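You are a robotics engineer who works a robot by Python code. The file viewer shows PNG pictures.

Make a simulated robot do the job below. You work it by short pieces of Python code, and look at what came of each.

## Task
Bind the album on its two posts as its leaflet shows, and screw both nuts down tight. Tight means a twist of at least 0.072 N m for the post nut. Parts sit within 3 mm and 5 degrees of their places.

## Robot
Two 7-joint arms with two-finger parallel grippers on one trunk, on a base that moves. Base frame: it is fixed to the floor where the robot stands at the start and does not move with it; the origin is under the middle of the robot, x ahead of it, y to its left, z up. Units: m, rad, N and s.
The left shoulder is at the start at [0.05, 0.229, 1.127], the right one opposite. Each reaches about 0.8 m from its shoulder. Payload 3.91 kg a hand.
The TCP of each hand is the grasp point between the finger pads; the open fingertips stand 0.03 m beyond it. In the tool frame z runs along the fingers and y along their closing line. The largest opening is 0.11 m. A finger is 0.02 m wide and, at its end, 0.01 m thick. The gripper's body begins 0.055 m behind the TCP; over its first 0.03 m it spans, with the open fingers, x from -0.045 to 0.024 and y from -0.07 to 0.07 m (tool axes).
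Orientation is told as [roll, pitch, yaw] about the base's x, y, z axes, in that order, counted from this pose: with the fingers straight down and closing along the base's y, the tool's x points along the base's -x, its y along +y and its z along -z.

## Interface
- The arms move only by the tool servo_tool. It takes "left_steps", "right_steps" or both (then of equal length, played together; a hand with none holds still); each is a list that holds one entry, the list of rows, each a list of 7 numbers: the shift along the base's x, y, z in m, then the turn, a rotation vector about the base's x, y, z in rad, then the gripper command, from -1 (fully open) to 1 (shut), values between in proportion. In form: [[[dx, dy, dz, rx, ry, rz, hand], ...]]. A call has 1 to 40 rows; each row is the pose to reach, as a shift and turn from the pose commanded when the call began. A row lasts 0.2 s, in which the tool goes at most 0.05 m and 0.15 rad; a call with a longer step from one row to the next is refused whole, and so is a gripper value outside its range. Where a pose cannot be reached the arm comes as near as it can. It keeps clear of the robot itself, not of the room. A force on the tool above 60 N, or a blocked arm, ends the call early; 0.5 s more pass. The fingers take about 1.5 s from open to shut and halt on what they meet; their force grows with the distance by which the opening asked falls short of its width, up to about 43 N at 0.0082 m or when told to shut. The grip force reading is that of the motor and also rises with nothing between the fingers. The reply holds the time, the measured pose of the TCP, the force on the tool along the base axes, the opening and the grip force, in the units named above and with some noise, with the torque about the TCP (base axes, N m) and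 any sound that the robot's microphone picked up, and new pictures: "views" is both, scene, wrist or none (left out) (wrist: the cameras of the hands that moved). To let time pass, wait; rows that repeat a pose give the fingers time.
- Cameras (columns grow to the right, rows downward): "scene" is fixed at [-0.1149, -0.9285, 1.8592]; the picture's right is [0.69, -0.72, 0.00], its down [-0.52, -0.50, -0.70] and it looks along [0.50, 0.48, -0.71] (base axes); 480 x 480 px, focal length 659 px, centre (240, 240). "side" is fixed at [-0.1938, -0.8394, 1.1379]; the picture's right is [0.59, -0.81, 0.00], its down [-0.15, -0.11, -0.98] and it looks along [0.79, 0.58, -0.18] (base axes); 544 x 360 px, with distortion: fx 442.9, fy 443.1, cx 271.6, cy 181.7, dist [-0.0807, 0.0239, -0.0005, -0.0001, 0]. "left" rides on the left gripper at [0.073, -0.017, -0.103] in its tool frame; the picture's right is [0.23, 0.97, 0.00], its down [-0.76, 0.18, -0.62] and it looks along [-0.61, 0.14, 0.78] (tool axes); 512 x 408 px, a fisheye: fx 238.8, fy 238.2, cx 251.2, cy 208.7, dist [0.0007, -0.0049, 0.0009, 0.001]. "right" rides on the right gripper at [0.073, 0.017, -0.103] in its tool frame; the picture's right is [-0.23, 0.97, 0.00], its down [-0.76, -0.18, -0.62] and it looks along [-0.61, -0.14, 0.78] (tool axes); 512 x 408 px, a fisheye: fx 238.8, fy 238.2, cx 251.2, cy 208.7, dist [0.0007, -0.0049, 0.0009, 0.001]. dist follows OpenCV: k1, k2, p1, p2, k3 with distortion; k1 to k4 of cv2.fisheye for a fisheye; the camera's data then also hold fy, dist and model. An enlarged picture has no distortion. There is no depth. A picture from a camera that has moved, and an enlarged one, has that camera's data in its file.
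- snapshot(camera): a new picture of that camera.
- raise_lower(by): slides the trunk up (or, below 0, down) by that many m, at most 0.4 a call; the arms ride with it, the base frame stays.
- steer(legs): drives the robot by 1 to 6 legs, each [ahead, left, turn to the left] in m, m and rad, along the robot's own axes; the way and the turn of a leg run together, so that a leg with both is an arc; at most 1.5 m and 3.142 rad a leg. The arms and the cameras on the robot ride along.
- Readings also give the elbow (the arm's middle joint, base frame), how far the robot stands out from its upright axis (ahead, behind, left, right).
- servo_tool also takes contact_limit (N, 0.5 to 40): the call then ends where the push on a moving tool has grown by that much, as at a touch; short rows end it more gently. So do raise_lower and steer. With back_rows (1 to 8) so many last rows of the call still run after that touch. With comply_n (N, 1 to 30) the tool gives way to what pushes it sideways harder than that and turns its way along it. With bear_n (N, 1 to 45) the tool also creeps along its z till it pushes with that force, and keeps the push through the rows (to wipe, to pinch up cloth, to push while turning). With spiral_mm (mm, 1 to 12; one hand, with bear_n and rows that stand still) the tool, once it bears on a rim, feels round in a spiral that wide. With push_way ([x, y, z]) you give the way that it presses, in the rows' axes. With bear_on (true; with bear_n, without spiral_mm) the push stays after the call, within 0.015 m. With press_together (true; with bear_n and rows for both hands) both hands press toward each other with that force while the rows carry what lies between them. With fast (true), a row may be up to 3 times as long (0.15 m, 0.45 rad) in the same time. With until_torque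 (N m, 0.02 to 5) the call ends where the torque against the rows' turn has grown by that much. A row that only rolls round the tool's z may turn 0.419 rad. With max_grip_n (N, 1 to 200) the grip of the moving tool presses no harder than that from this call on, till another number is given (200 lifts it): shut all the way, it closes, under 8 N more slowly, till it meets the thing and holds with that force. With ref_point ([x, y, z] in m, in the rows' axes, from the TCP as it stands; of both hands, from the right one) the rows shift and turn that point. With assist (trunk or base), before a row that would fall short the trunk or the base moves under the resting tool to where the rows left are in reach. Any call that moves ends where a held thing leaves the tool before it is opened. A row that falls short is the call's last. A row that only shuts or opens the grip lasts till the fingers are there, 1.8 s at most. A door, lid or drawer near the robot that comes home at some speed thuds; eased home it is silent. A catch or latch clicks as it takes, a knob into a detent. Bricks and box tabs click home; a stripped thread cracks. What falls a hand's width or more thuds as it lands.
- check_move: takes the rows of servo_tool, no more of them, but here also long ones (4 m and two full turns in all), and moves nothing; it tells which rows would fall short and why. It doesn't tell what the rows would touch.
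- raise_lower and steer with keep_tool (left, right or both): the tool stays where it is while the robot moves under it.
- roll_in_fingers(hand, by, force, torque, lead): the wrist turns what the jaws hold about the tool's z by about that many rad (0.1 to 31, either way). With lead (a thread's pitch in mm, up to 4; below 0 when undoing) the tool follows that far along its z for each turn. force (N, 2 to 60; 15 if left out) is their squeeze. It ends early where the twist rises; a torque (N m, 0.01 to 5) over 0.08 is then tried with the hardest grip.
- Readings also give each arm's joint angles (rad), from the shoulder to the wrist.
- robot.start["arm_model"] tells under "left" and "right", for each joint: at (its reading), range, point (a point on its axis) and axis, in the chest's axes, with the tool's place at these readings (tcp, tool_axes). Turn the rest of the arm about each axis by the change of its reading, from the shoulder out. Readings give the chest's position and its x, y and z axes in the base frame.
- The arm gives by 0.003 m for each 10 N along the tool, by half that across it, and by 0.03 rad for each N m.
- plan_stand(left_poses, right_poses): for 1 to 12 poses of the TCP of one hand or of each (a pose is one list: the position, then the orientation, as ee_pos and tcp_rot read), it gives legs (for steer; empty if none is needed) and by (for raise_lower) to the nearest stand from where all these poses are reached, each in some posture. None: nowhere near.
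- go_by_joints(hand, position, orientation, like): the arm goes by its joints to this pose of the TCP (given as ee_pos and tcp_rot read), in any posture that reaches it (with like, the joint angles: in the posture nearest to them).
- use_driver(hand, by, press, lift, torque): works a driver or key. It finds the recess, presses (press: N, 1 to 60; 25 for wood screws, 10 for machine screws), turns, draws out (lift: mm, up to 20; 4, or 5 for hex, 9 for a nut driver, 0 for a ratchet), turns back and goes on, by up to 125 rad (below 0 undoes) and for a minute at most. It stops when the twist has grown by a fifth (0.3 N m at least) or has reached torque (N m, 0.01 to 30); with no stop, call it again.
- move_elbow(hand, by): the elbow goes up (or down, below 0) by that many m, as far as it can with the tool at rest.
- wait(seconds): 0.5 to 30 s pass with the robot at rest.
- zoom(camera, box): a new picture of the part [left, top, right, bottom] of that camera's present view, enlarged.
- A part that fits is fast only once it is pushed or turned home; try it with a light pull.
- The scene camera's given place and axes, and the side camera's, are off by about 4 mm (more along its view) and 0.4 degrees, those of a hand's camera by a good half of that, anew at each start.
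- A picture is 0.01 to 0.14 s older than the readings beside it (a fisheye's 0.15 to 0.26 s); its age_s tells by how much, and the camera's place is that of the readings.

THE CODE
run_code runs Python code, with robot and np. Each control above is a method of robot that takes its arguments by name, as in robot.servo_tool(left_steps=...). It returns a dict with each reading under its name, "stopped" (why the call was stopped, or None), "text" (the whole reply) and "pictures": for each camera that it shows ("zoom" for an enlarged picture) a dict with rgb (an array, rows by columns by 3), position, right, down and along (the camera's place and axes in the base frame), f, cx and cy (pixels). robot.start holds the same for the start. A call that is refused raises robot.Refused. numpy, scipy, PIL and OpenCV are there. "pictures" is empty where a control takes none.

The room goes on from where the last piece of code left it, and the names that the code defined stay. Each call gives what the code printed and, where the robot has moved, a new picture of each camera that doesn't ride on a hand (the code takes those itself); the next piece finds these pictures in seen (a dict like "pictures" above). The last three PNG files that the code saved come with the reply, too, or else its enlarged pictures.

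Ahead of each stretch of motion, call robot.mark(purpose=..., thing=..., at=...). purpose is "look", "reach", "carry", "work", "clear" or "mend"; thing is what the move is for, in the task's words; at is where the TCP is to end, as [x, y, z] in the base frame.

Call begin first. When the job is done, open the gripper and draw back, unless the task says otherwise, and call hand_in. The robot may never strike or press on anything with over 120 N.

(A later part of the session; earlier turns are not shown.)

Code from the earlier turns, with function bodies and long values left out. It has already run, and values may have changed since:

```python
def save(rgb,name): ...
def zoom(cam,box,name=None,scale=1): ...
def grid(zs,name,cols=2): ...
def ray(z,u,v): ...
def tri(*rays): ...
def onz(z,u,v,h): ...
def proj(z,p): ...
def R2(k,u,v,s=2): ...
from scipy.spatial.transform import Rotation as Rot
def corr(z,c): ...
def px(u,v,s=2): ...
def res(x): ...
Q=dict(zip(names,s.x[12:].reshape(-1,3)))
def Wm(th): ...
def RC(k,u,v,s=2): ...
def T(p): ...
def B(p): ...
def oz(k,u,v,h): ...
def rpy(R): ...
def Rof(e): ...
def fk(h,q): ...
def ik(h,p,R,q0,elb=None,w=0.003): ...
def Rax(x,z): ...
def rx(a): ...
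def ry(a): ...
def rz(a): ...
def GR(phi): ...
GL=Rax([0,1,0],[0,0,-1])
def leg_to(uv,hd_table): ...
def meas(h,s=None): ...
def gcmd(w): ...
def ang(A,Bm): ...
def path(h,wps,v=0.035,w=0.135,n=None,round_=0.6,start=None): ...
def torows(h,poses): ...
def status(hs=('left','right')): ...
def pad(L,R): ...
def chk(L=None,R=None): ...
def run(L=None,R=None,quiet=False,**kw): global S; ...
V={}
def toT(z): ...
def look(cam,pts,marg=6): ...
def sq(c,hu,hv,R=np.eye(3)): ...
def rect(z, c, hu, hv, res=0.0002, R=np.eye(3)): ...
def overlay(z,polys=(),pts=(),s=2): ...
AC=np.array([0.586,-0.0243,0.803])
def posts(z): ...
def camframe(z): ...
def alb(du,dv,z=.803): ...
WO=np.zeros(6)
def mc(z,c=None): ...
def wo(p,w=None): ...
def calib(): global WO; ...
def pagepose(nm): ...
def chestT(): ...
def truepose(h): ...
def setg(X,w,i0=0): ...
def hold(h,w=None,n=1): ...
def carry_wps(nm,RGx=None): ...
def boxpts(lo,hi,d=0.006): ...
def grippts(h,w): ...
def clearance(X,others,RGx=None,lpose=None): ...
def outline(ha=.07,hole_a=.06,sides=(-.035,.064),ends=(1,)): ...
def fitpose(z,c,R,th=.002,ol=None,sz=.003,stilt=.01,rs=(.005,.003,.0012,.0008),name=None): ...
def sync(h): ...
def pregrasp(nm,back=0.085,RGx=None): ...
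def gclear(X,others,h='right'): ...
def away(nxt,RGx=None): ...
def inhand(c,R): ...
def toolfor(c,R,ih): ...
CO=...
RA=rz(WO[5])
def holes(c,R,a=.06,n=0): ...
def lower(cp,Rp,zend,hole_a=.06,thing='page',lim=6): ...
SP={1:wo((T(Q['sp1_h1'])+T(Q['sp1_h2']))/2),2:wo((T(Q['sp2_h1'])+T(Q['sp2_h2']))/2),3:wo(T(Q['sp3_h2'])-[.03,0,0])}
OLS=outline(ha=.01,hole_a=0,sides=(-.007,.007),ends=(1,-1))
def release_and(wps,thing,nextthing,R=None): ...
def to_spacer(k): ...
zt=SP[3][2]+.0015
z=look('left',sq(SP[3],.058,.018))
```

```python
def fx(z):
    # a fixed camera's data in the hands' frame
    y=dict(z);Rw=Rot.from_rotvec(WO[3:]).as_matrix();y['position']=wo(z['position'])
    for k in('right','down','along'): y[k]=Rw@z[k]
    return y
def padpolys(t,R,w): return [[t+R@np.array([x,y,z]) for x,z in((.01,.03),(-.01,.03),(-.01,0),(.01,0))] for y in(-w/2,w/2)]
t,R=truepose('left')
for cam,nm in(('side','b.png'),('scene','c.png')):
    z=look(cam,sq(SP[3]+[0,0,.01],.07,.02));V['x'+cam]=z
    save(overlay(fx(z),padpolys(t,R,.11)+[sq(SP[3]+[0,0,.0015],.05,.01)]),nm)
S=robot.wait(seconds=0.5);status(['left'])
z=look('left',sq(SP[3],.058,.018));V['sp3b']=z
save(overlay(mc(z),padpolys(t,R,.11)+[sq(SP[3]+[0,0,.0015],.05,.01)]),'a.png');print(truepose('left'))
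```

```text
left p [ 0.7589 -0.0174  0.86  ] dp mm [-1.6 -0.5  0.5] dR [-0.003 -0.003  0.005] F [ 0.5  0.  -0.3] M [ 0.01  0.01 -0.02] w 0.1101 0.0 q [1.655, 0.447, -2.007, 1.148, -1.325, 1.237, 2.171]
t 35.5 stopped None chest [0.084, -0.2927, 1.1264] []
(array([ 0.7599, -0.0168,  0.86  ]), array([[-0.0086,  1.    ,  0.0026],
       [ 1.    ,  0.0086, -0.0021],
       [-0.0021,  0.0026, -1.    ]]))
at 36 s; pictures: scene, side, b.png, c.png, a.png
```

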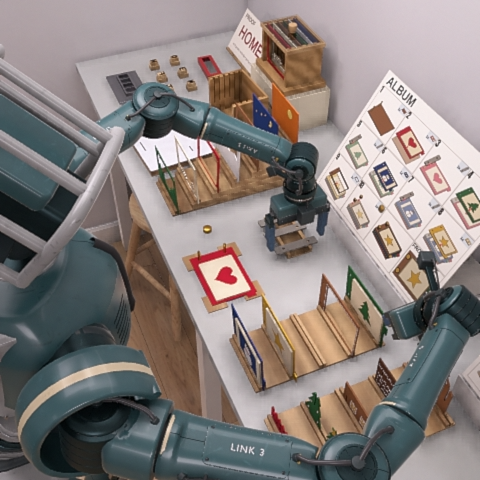

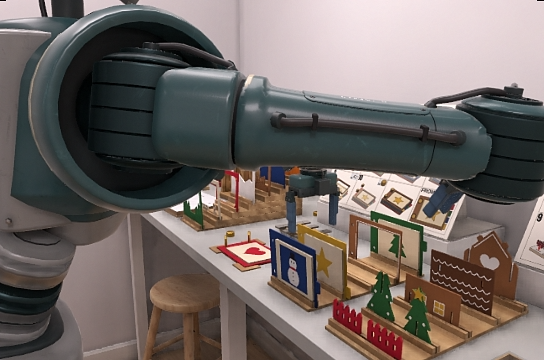

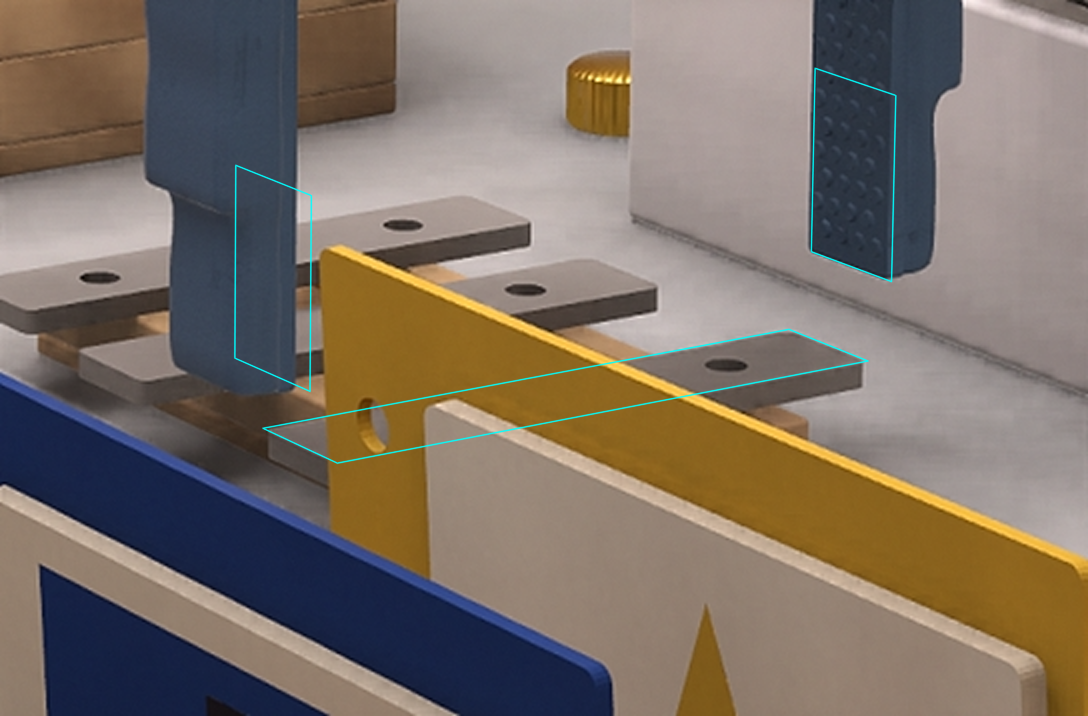

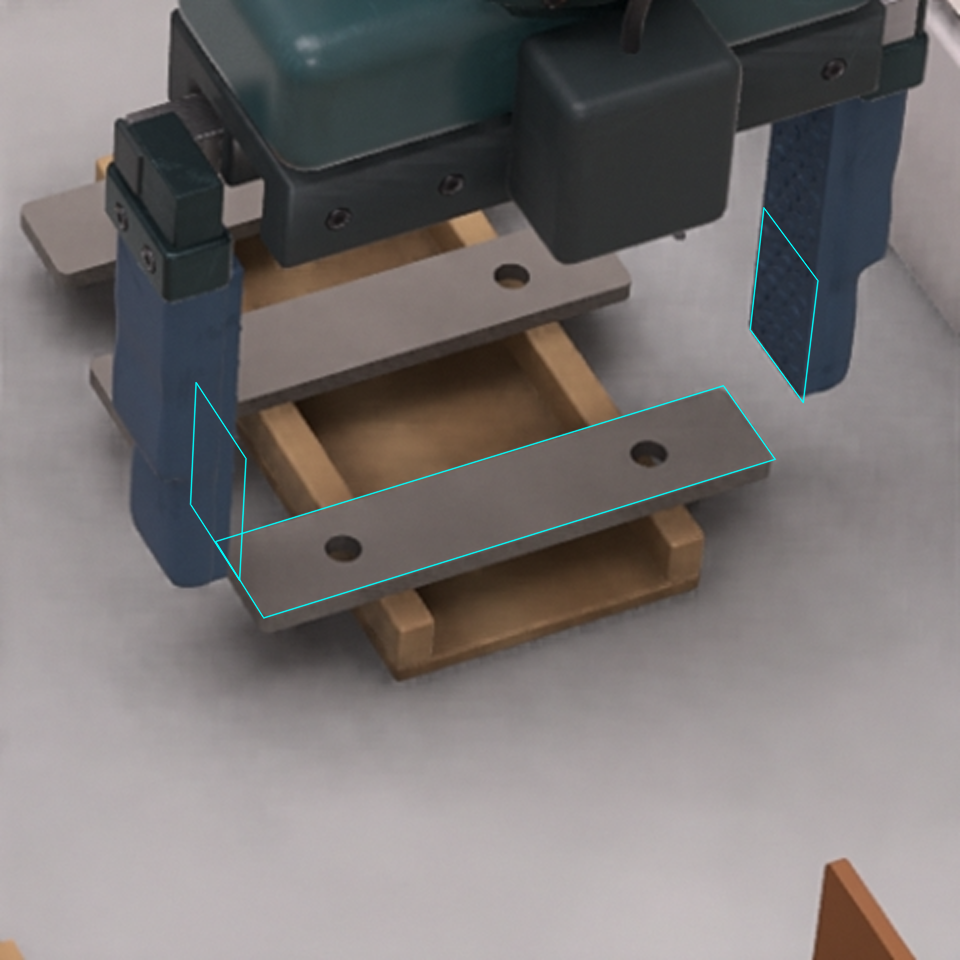

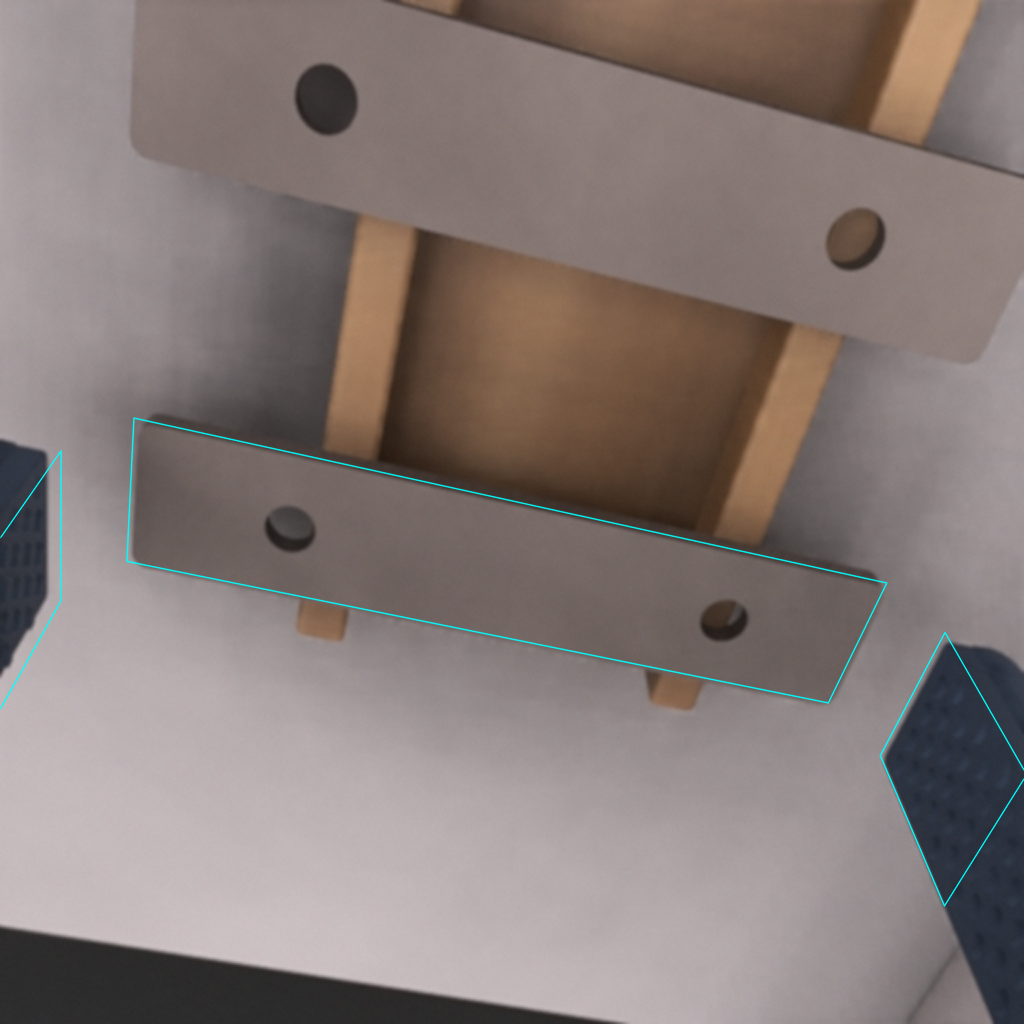

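```python
V['l2']=look('left',sq(wo(AC),.07,.09))
save(overlay(mc(V['l2']),[],list(wo(posts(.833)))+[wo(alb(a,b)) for a in(-.063,.063) for b in(-.083,.083)]),'a.png')
V['l3']=look('left',np.vstack([sq(SP[1],.06,.02),[[.93,.2,.81],[.85,.19,.9]]]))
save(overlay(mc(V['l3']),[],[wo(T(Q[k])) for k in('sp1_h1','sp1_h2','stairs','box_b')]+[wo([0.9058,0.1631,0.811])]),'b.png')
V['r2']=look('right',np.vstack([sq(wo(AC),.07,.09),t+R@[.1,.03,-.15]]))
save(overlay(mc(V['r2']),[],list(wo(posts(.833)))+[wo(alb(a,b)) for a in(-.063,.063) for b in(-.083,.083)]),'c.png')
```

```text
at 36 s; pictures: a.png, b.png, c.png
```

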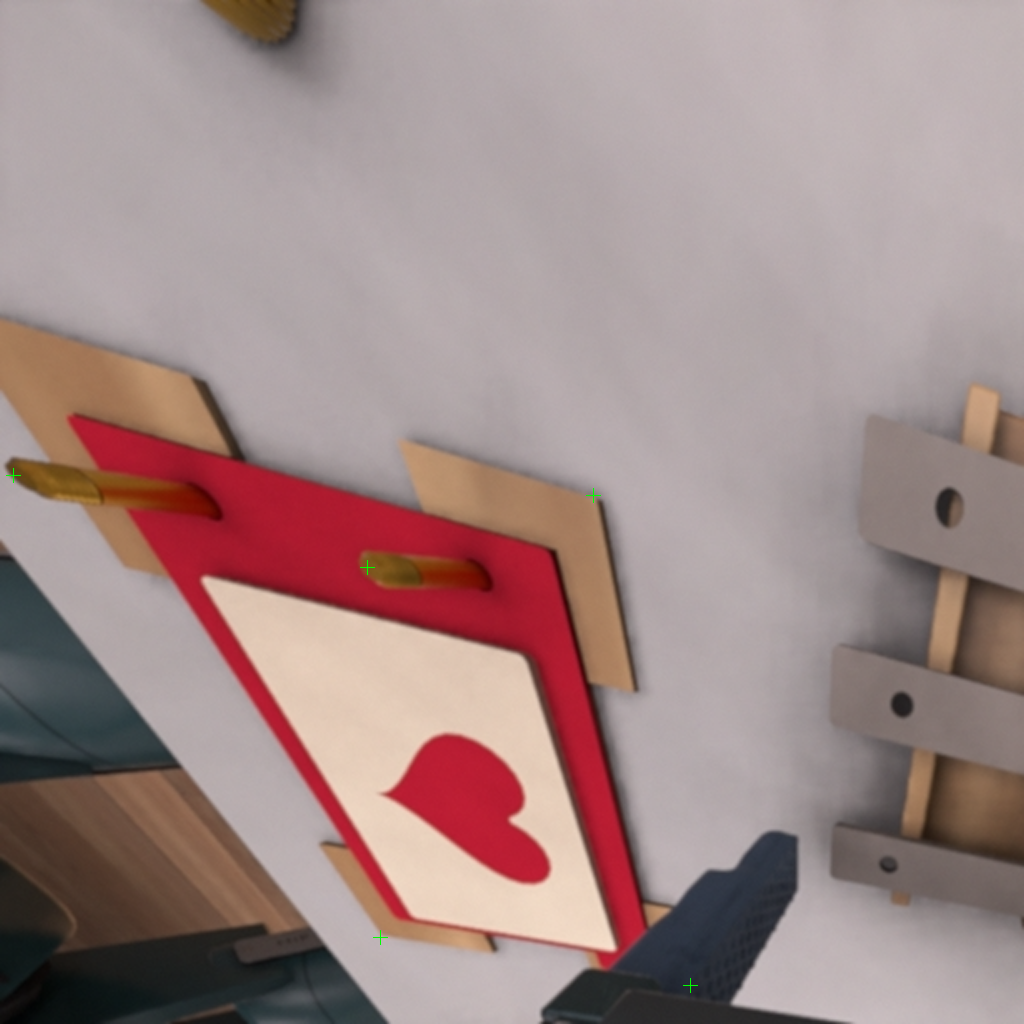

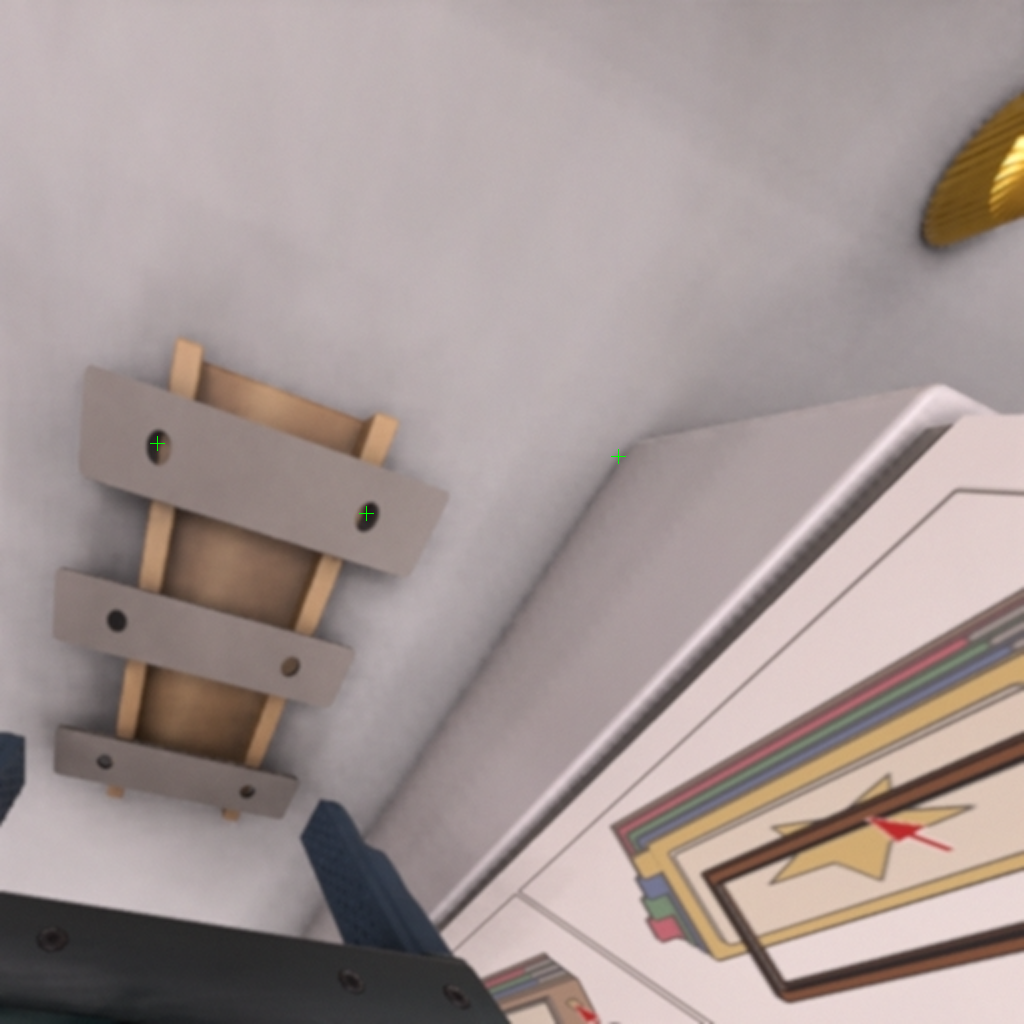

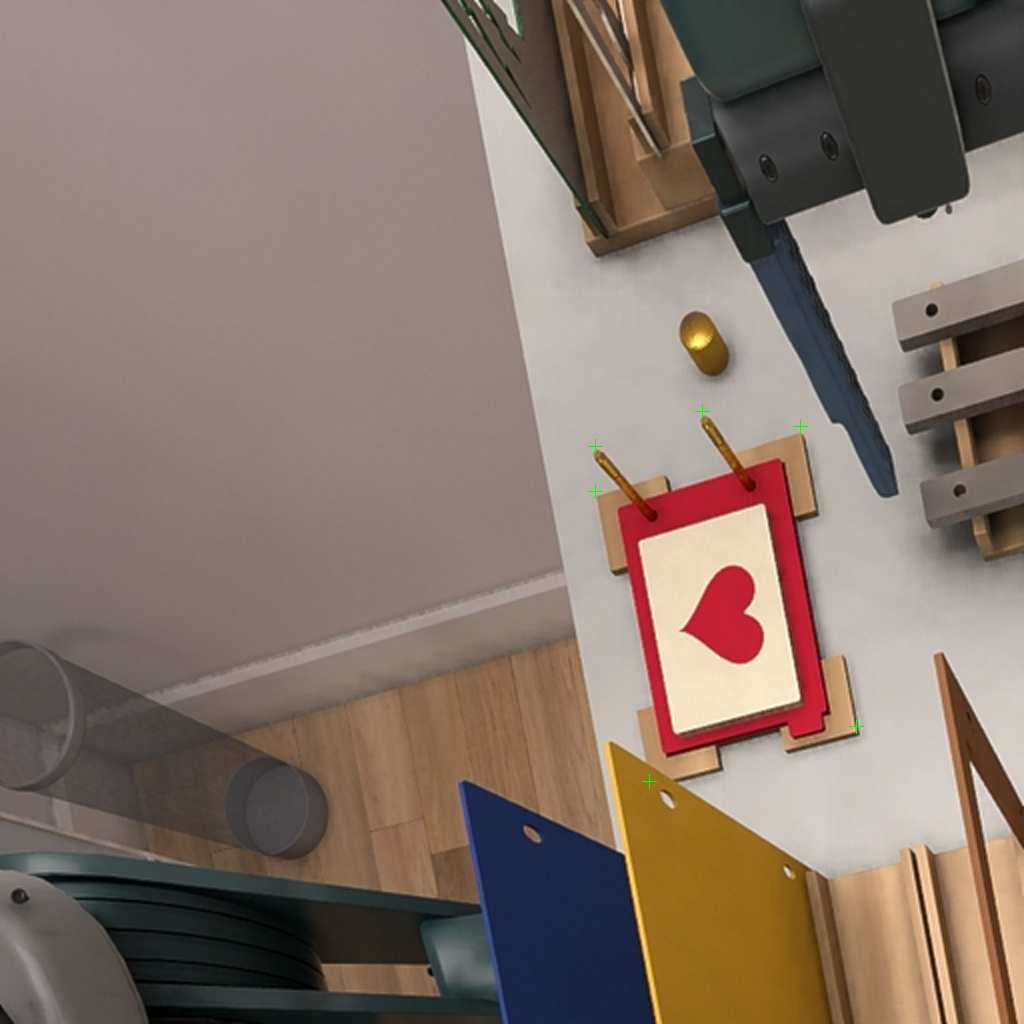

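```python
CO=[(k,p,uv,sg*(4 if k in('l1','r0') else 1)) for k,p,uv,sg in CO if not k.startswith('v1')]
Q['sp3_h1']=Q['sp3_h2']-B([.06,0,0])
for k,n,b,sg in(('sp3b','sp3_h1',(290,528.5),1),('sp3b','sp3_h2',(724,620),1),('sp3b','sp2_h1',(326.5,99),1),('sp3b','sp2_h2',(855.5,239),1),('l3','sp1_h1',(159,447.5),.7),('l3','sp1_h2',(367,517),.7),
   ('r2','sp1_h1',(931.5,310),.7),('r2','sp2_h1',(937,394.5),.7),('r2','sp3_h1',(959.5,491),.7),('r2','yel_h1',(668,799),2)): CO.append((k,T(Q[n]),px(*b),sg))
CO+=[('l2',alb(.063,.083),px(595,497),1),('l2',alb(.03,.06,.833),px(366,565),1.5),('l2',alb(-.03,.06,.833),px(14,469),2.5),('r2',alb(.063,.083),px(802,433),.7),('r2',alb(-.063,.083),px(597,497),.7),('r2',alb(.063,-.083),px(857,728),.7)]
TO=[('sp3b',np.array([0,-.0558,.03]),px(47.5,528),1.5),('sp3b',np.array([0,.0558,.03]),px(916,699),1.5)]
calib();RA=rz(WO[5]);print(wo(posts(.833)))
SP={k:wo((T(Q['sp%d_h1'%k])+T(Q['sp%d_h2'%k]))/2)-[0,0,.0015] for k in(1,2,3)}
cs,Rs=fitpose(mc(V['sp3b']),SP[3],RA,th=.003,ol=OLS,sz=.001,stilt=.003,rs=(.0012,.001,.0008),name='a.png');print(SP[3])
def grab_spacer(cs,Rs,thing):
    sync('left');Rs=rz(Rot.from_matrix(Rs).as_rotvec()[2]);tg=cs+[0,0,0.0262]
    robot.mark(purpose='reach',thing=thing,at=list(B(tg)))
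    run(path('left',[(tg,Rs@GL,None)],v=0.012)+[(tg,Rs@GL,0.11),(tg,Rs@GL,0.0)],max_grip_n=22)
    ih=inhand(cs,Rs);print('in hand',ih[0]);return ih
if np.linalg.norm(cs-SP[3])<0.0015:
    ih=grab_spacer(cs,Rs,'first spacer')
    save(overlay(look('scene',sq(SP[3]+[0,0,.01],.07,.02))),'b.png')
```

```text
MC {'left': array([ 0.0017, -0.0013, -0.0003, -0.0033,  0.0022,  0.0079]), 'right': array([ 0.0006, -0.001 , -0.0022, -0.0003,  0.0011,  0.0029])} WO [-0.0022 -0.0012 -0.0007 -0.0023  0.0023 -0.0009] rms 0.6160786820136335
[[0.5539 0.0346 0.8322]
 [0.6139 0.0346 0.8321]]
fit [ 0.7613 -0.0174  0.8157] rot [ 0.     -0.0001 -0.0042] inl 95 / 136 med 0.13
[ 0.7613 -0.0175  0.8156]
left p [ 0.7596 -0.017   0.8417] dp mm [-1.7  0.5 -0.2] dR [-0.003  0.004 -0.003] F [-0.3  0.4 -0.2] M [ 0.02 -0.02 -0.03] w 0.0996 13.6 q [1.616, 0.431, -2.012, 1.117, -1.335, 1.215, 2.145]
right p [ 0.7867 -0.3631  0.9634] dp mm [ 1.4  0.1 -0.4] dR [ 0.003  0.001 -0.003] F [ 0.3 -0.5 -0.6] M [ 0.02 -0.02  0.02] w 0.0281 0.0 q [1.436, 0.674, -1.374, 1.215, -1.173, 1.251, -1.084]
t 37.3 stopped None chest [0.084, -0.2926, 1.1264] ["left joints allow a turn about the tool's z of: [5.061, -0.873]"]
in hand [-0.0008  0.0004  0.0237]
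at 37 s; pictures: scene, side, a.png, b.png
```

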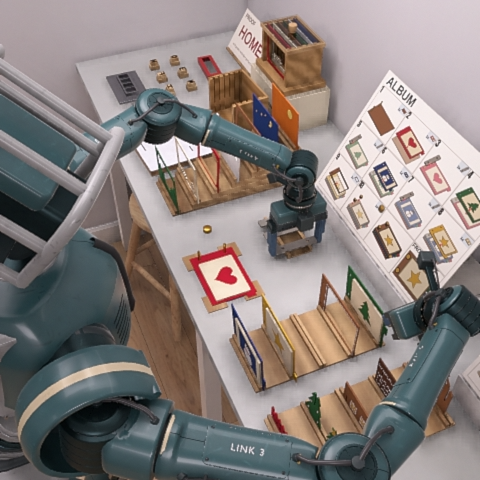

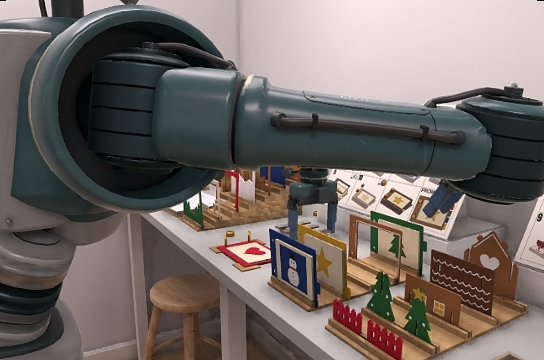

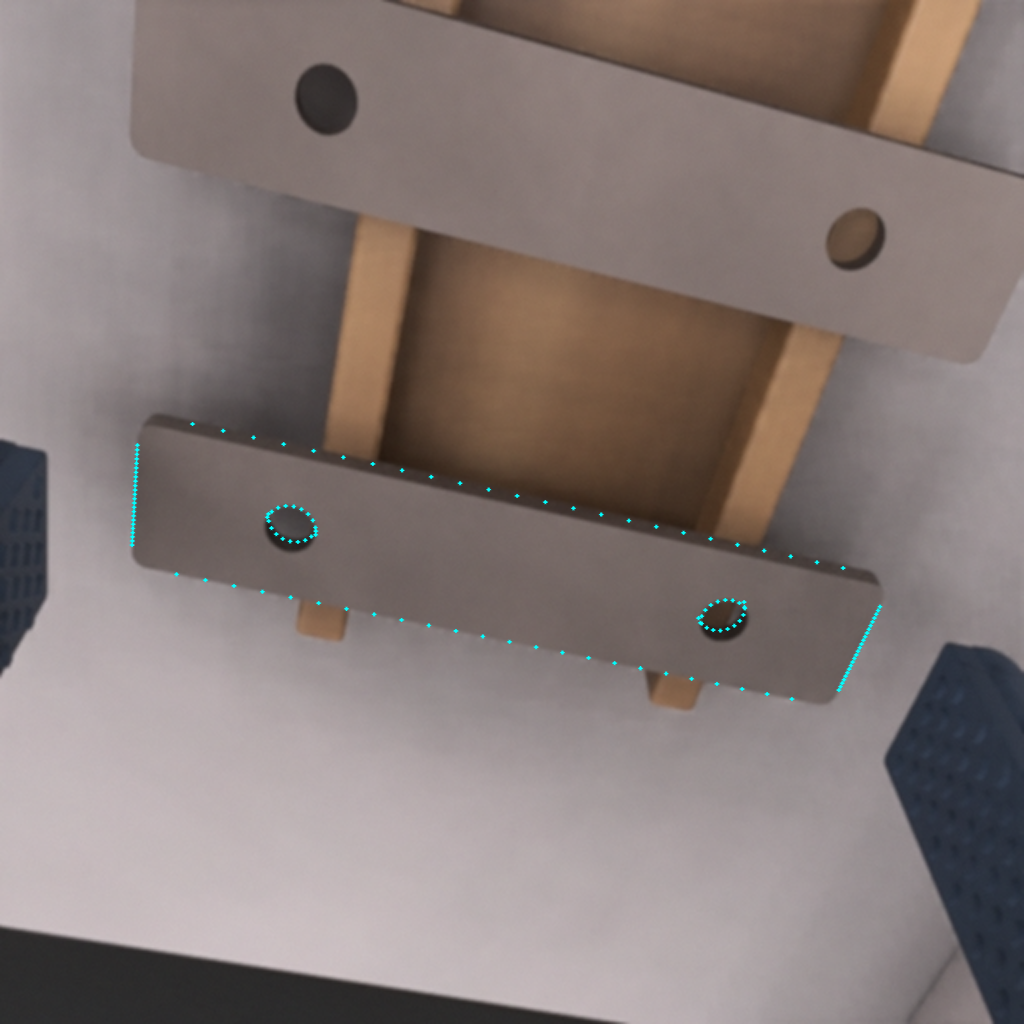

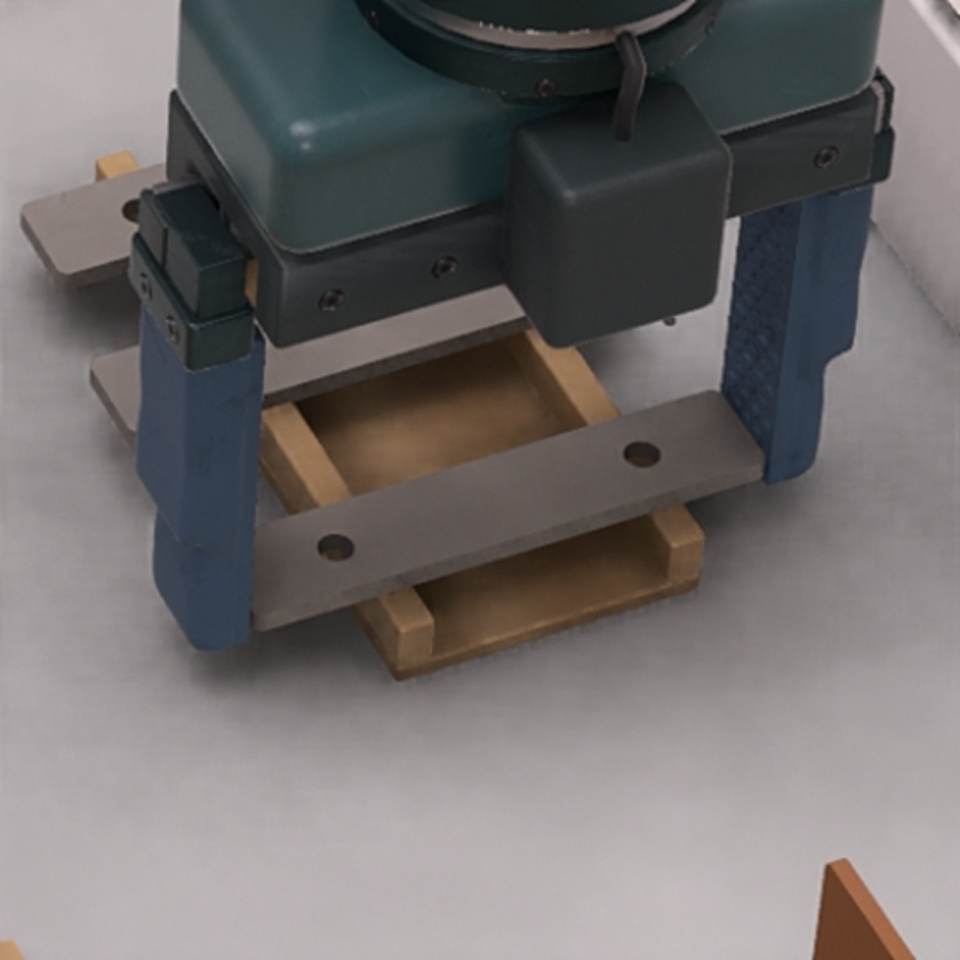

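```python
def hover_spacer(ih,thing):
    p,R0=sync('left');pm=wo(posts(.833)).mean(0)
    th_,Rh=toolfor(pm*[1,1,0]+[0,0,.8395],RA,ih)
    X=path('left',[(p*[1,1,0]+[0,0,.868],R0,None,.6),(th_*[1,1,0]+[0.08,-0.005,.877],Rh,None),(th_*[1,1,0]+[0,0,.877],Rh,None),(th_,Rh,None,.4)])
    robot.mark(purpose='carry',thing=thing,at=list(B(th_)))
    run(X+[X[-1]]*2)
    tl,Rl=truepose('left');print('off',(tl-th_)*1e3)
    c=tl+Rl@ih[0];R=Rl@ih[1]
    z=look('left',sq(c,.058,.018));V['hs']=z
    c,R=fitpose(mc(z),c,R,th=.003,ol=OLS,sz=.002,stilt=.01,rs=(.0016,.001,.0008),name='a.png')
    print('holes-posts mm',(holes(c,R,0)-wo(posts(.833)))*1e3,'in hand',inhand(c,R)[0])
    zs=[look('left',sq(p,.008,.008),2) for p in wo(posts(.825))];V['hsa'],V['hsb']=zs
    grid([{'rgb':overlay(mc(z),[circ(p) for zz in(.805,.815,.83) for p in wo(posts(zz))],holes(c,R,0,.0015),1)} for z in zs],'b.png')
    return c,R
def circ(p,r=.003): return [np.array(p)+[r*np.cos(t),r*np.sin(t),0] for t in np.linspace(0,2*np.pi,32)]
ih=(np.array([0,-.0003,.0255]),GL.T)
cs,Rs=hover_spacer(ih,'first spacer')
z=look('side',sq(cs-[0,0,.01],.06,.02));save(overlay(z),'c.png')
```

```text
left p [0.5838 0.0325 0.8669] dp mm [-0.4 -2.1  1.9] dR [-0.    -0.001  0.002] F [0.4 0.2 0.3] M [-0.02  0.01  0.02] w 0.0994 21.2 q [1.847, 0.958, -2.145, 2.011, -1.574, 1.19, 2.527]
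right p [ 0.7867 -0.3632  0.9633] dp mm [ 1.4  0.  -0.5] dR [ 0.003  0.001 -0.003] F [ 0.3 -0.3 -1.1] M [-0.01 -0.02 -0.01] w 0.0281 0.1 q [1.436, 0.674, -1.374, 1.215, -1.173, 1.251, -1.084]
t 39.8 stopped None chest [0.084, -0.2927, 1.1261] ["left joints allow a turn about the tool's z of: [5.411, -0.524]"]
off [ 0.0936 -1.534   0.6279]
fit [0.584  0.0326 0.8413] rot [-0.0063  0.0028 -0.0051] inl 92 / 136 med 0.52
holes-posts mm [[ 0.0937 -1.8433  9.1351]
 [ 0.0929 -2.0939  9.107 ]] in hand [-0.0004 -0.0003  0.0243]
at 40 s; pictures: scene, side, a.png, b.png, c.png
```

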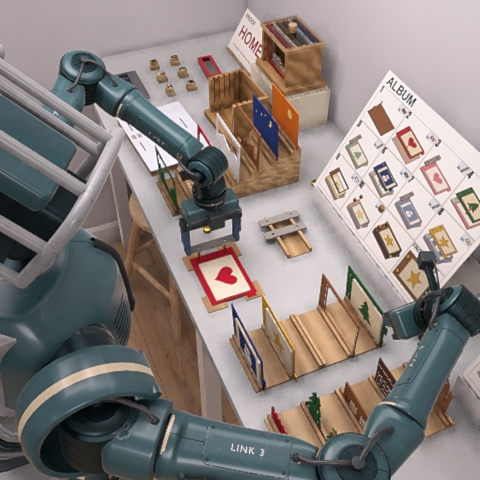

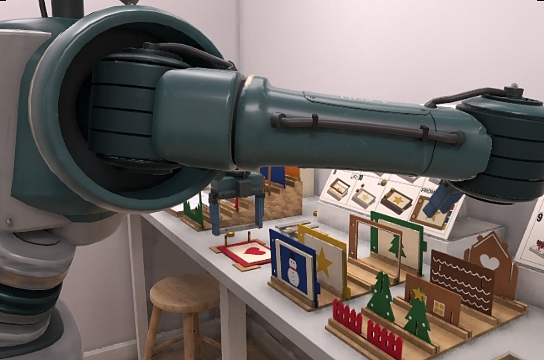

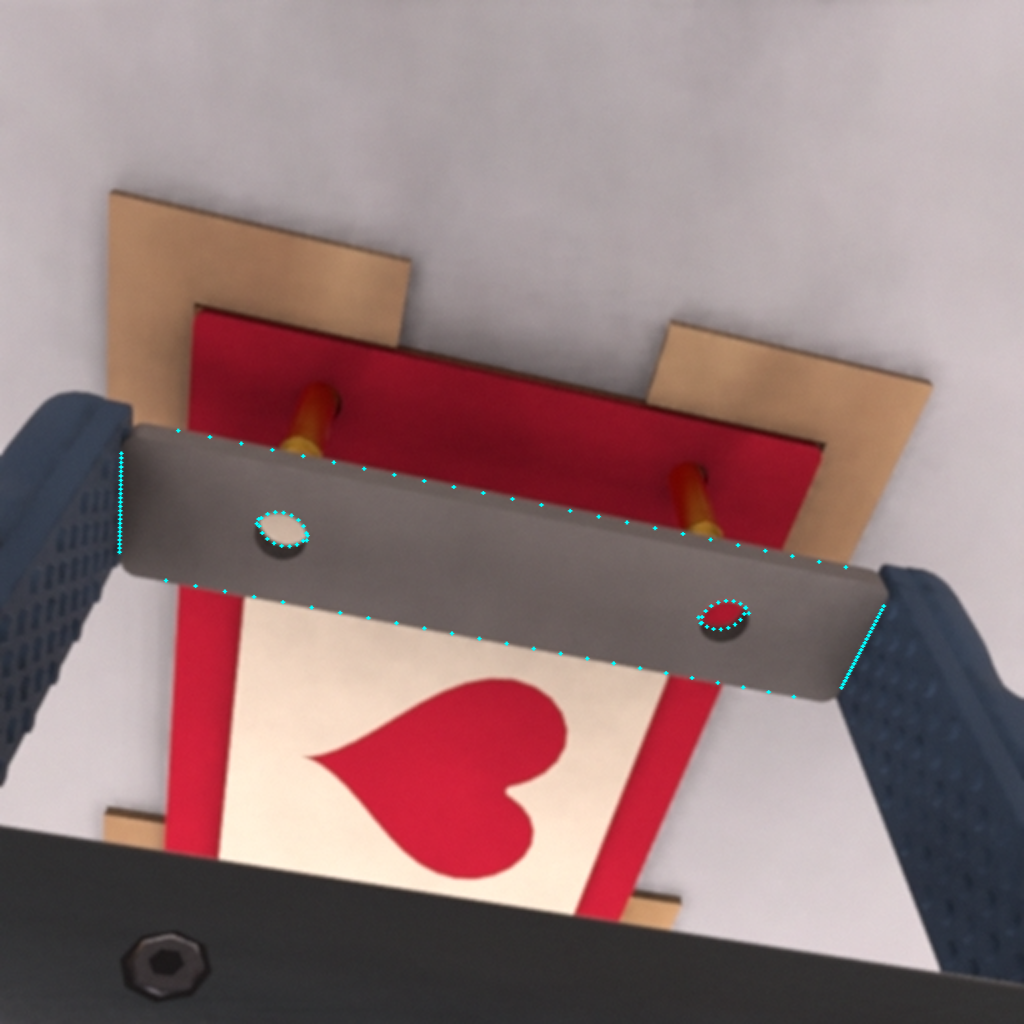

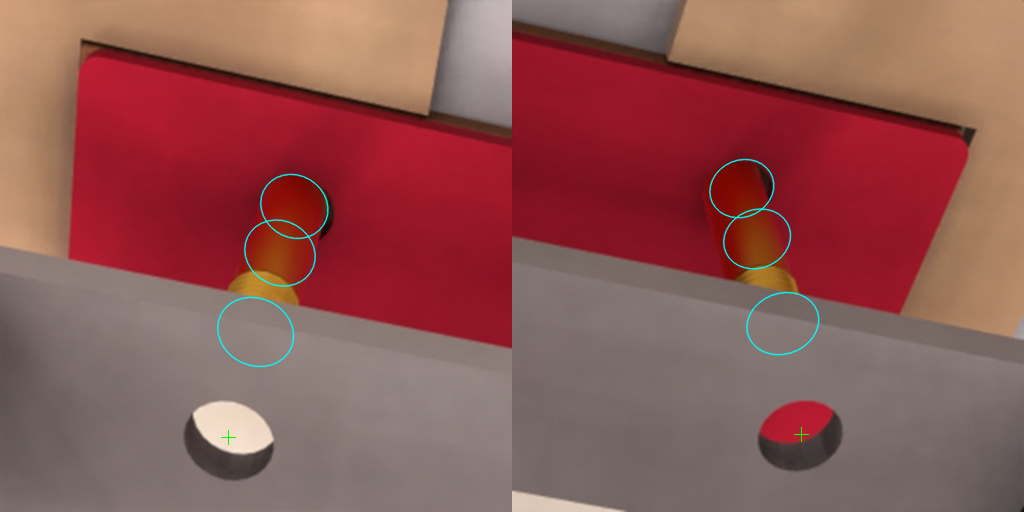

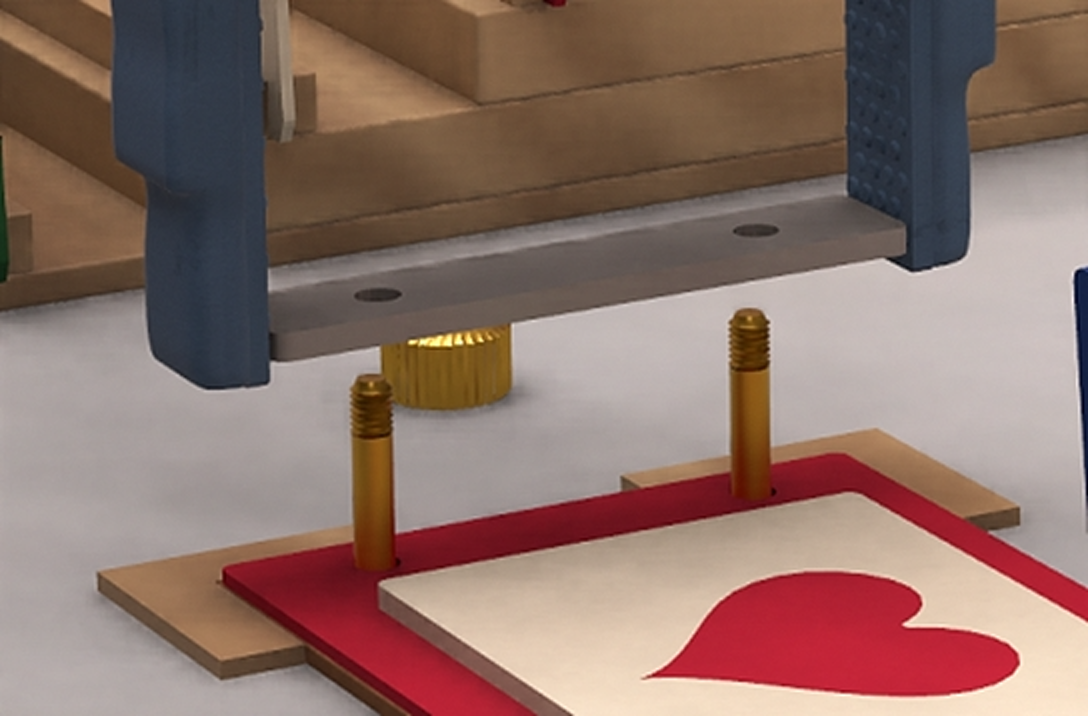

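```python
CO+=[('hs',alb(-.063,.083),px(110,194),.3),('hs',alb(.063,.083),px(932,385),.3),('hsa',alb(-.0504,.0704),px(80,39,1),1.5),('hsb',alb(.0504,.0704),px(465,129,1),1.5)]
calib();RA=rz(WO[5]);print(wo(posts(.833)))
cs,Rs=fitpose(mc(V['hs']),cs,Rs,th=.003,ol=OLS,sz=.002,stilt=.01,rs=(.001,.0008))
print('holes-posts mm',(holes(cs,Rs,0)-wo(posts(.833)))*1e3)
def lower(cp,Rp,ztip,hole_a=.06,thing='page',lim=6):
    ih=inhand(cp,Rp);t0,R0=sync('left')
    pm=wo(posts(.833)).mean(0);c=pm-RA@[0,hole_a,0]
    t1,R1=toolfor(c*[1,1,0]+[0,0,cp[2]-0.002],RA,ih);t2=t1*[1,1,0]+[0,0,ztip+.03]
    n=int(np.ceil((t1[2]-t2[2])/0.004))
    X=[(t1+(t2-t1)*i/n,R1,0.0) for i in range(n+1)]
    robot.mark(purpose='carry',thing=thing,at=list(B(t2)))
    run(X,contact_limit=lim)
    tl,Rl=truepose('left');print('off',(tl-t2)*1e3)
    zs=[look('left',sq(p,.008,.008),2) for p in wo(posts(.82))]
    grid(zs,'b.png');save(overlay(look('side',sq(wo(AC)+[0,0,.01],.06,.08))),'c.png')
    return abs(tl[2]-t2[2])<0.004
ZB=wo(AC)[2];print(ZB)
okk=lower(cs,Rs,ZB+.002+.001,0,'first spacer')
```

```text
MC {'left': array([ 0.0024, -0.0017, -0.0006, -0.0011, -0.0013,  0.0033]), 'right': array([ 0.0011, -0.0009, -0.0024, -0.0003,  0.0003, -0.0006])} WO [-0.0024 -0.0018 -0.0009 -0.0052  0.0002  0.0036] rms 1.2208843733623906
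[[0.5534 0.0339 0.8318]
 [0.6134 0.0341 0.8318]]
fit [0.5837 0.033  0.8418] rot [-0.0124  0.0061 -0.001 ] inl 92 / 136 med 0.52
holes-posts mm [[ 0.298  -0.8675 10.2114]
 [ 0.2973 -1.144   9.8591]]
0.8021214097805245
left p [0.5822 0.0345 0.8581] dp mm [0. 0. 0.] dR [0. 0. 0.] F [-0.2  0.6 -0.2] M [-0.01  0.04 -0.02] w 0.0994 20.8 q [1.843, 0.944, -2.175, 2.007, -1.599, 1.164, 2.546]
right p [ 0.7868 -0.3632  0.9632] dp mm [ 1.5  0.1 -0.6] dR [ 0.003  0.001 -0.003] F [ 1.2 -0.3  0.5] M [-0.01 -0.01 -0.01] w 0.0281 0.1 q [1.436, 0.674, -1.374, 1.215, -1.173, 1.251, -1.084]
t 41.3 stopped stopped in row 5 (left hand): the force on the tool changed by as much as was asked; the commanded pose now lies on the row's line, as far along as the tool got chest [0.0841, -0.2927, 1.1266] ["left joints allow a turn about the tool's z of: [5.411, -0.349]", "stopped in row 5 (left hand): the force on the tool changed by as much as was asked; the commanded pose now lies on the row's line, as far along as the tool got"]
off [-0.1419  1.9628 22.6975]
at 41 s; pictures: scene, side, b.png, c.png
```

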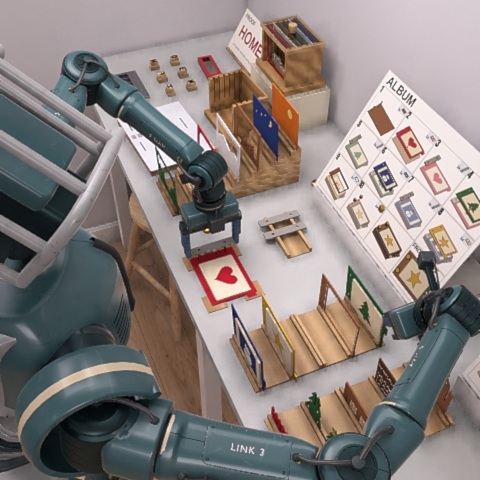

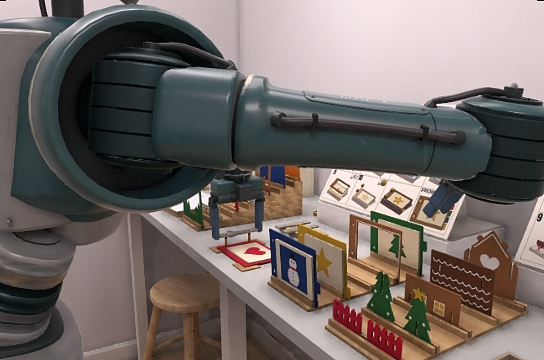

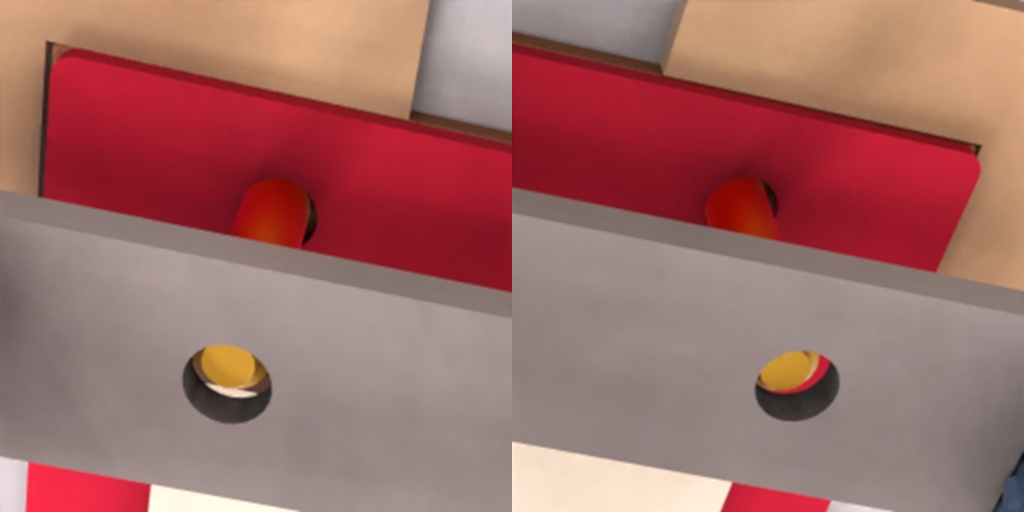

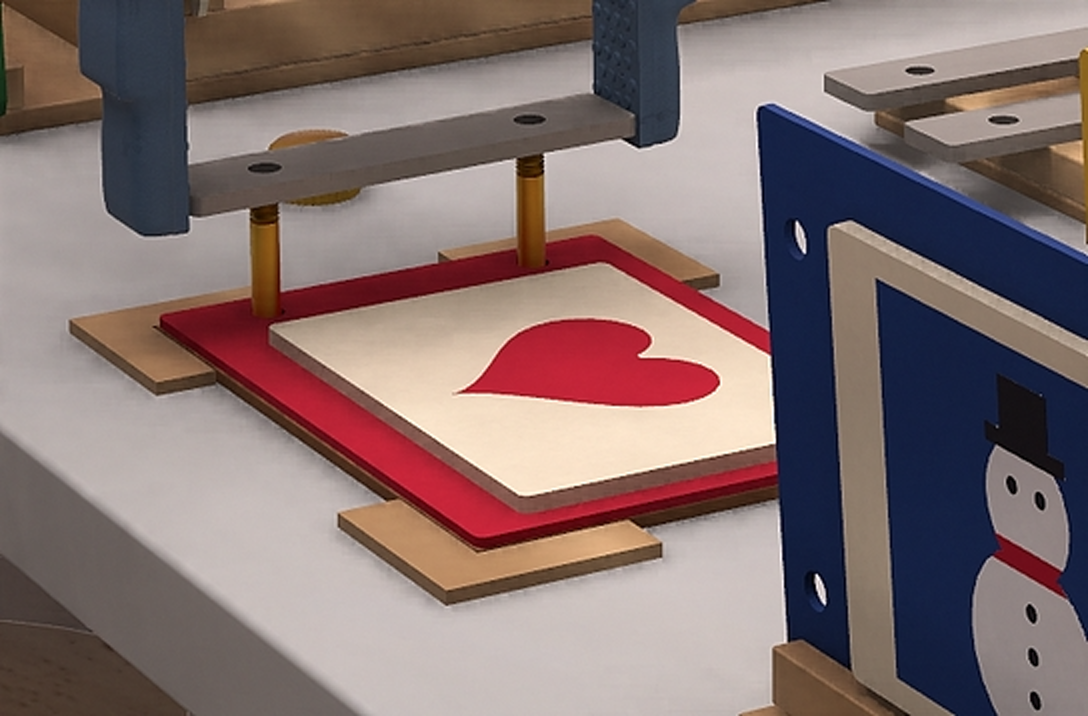

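```python
S=robot.wait(seconds=0.5);status(['left']);print(truepose('left'))
zs=[look('left',sq(p,.008,.008),2) for p in wo(posts(.825))];V['ja'],V['jb']=zs
save(overlay(zs[0]),'a.png');save(overlay(zs[1]),'b.png')
save(overlay(look('scene',sq(wo(posts(.83)).mean(0),.06,.02))),'c.png')
```

```text
left p [0.5822 0.0346 0.8582] dp mm [-0.   0.1  0.1] dR [0. 0. 0.] F [-0.6 -0.8  0.4] M [ 0.03 -0.01  0.02] w 0.0994 20.9 q [1.843, 0.944, -2.175, 2.005, -1.599, 1.164, 2.546]
t 41.9 stopped None chest [0.084, -0.2927, 1.1266] []
(array([0.5837, 0.0359, 0.858 ]), array([[-0.0061,  1.    ,  0.007 ],
       [ 0.9999,  0.006 ,  0.0127],
       [ 0.0126,  0.0071, -0.9999]]))
at 42 s; pictures: scene, side, a.png, b.png, c.png
```

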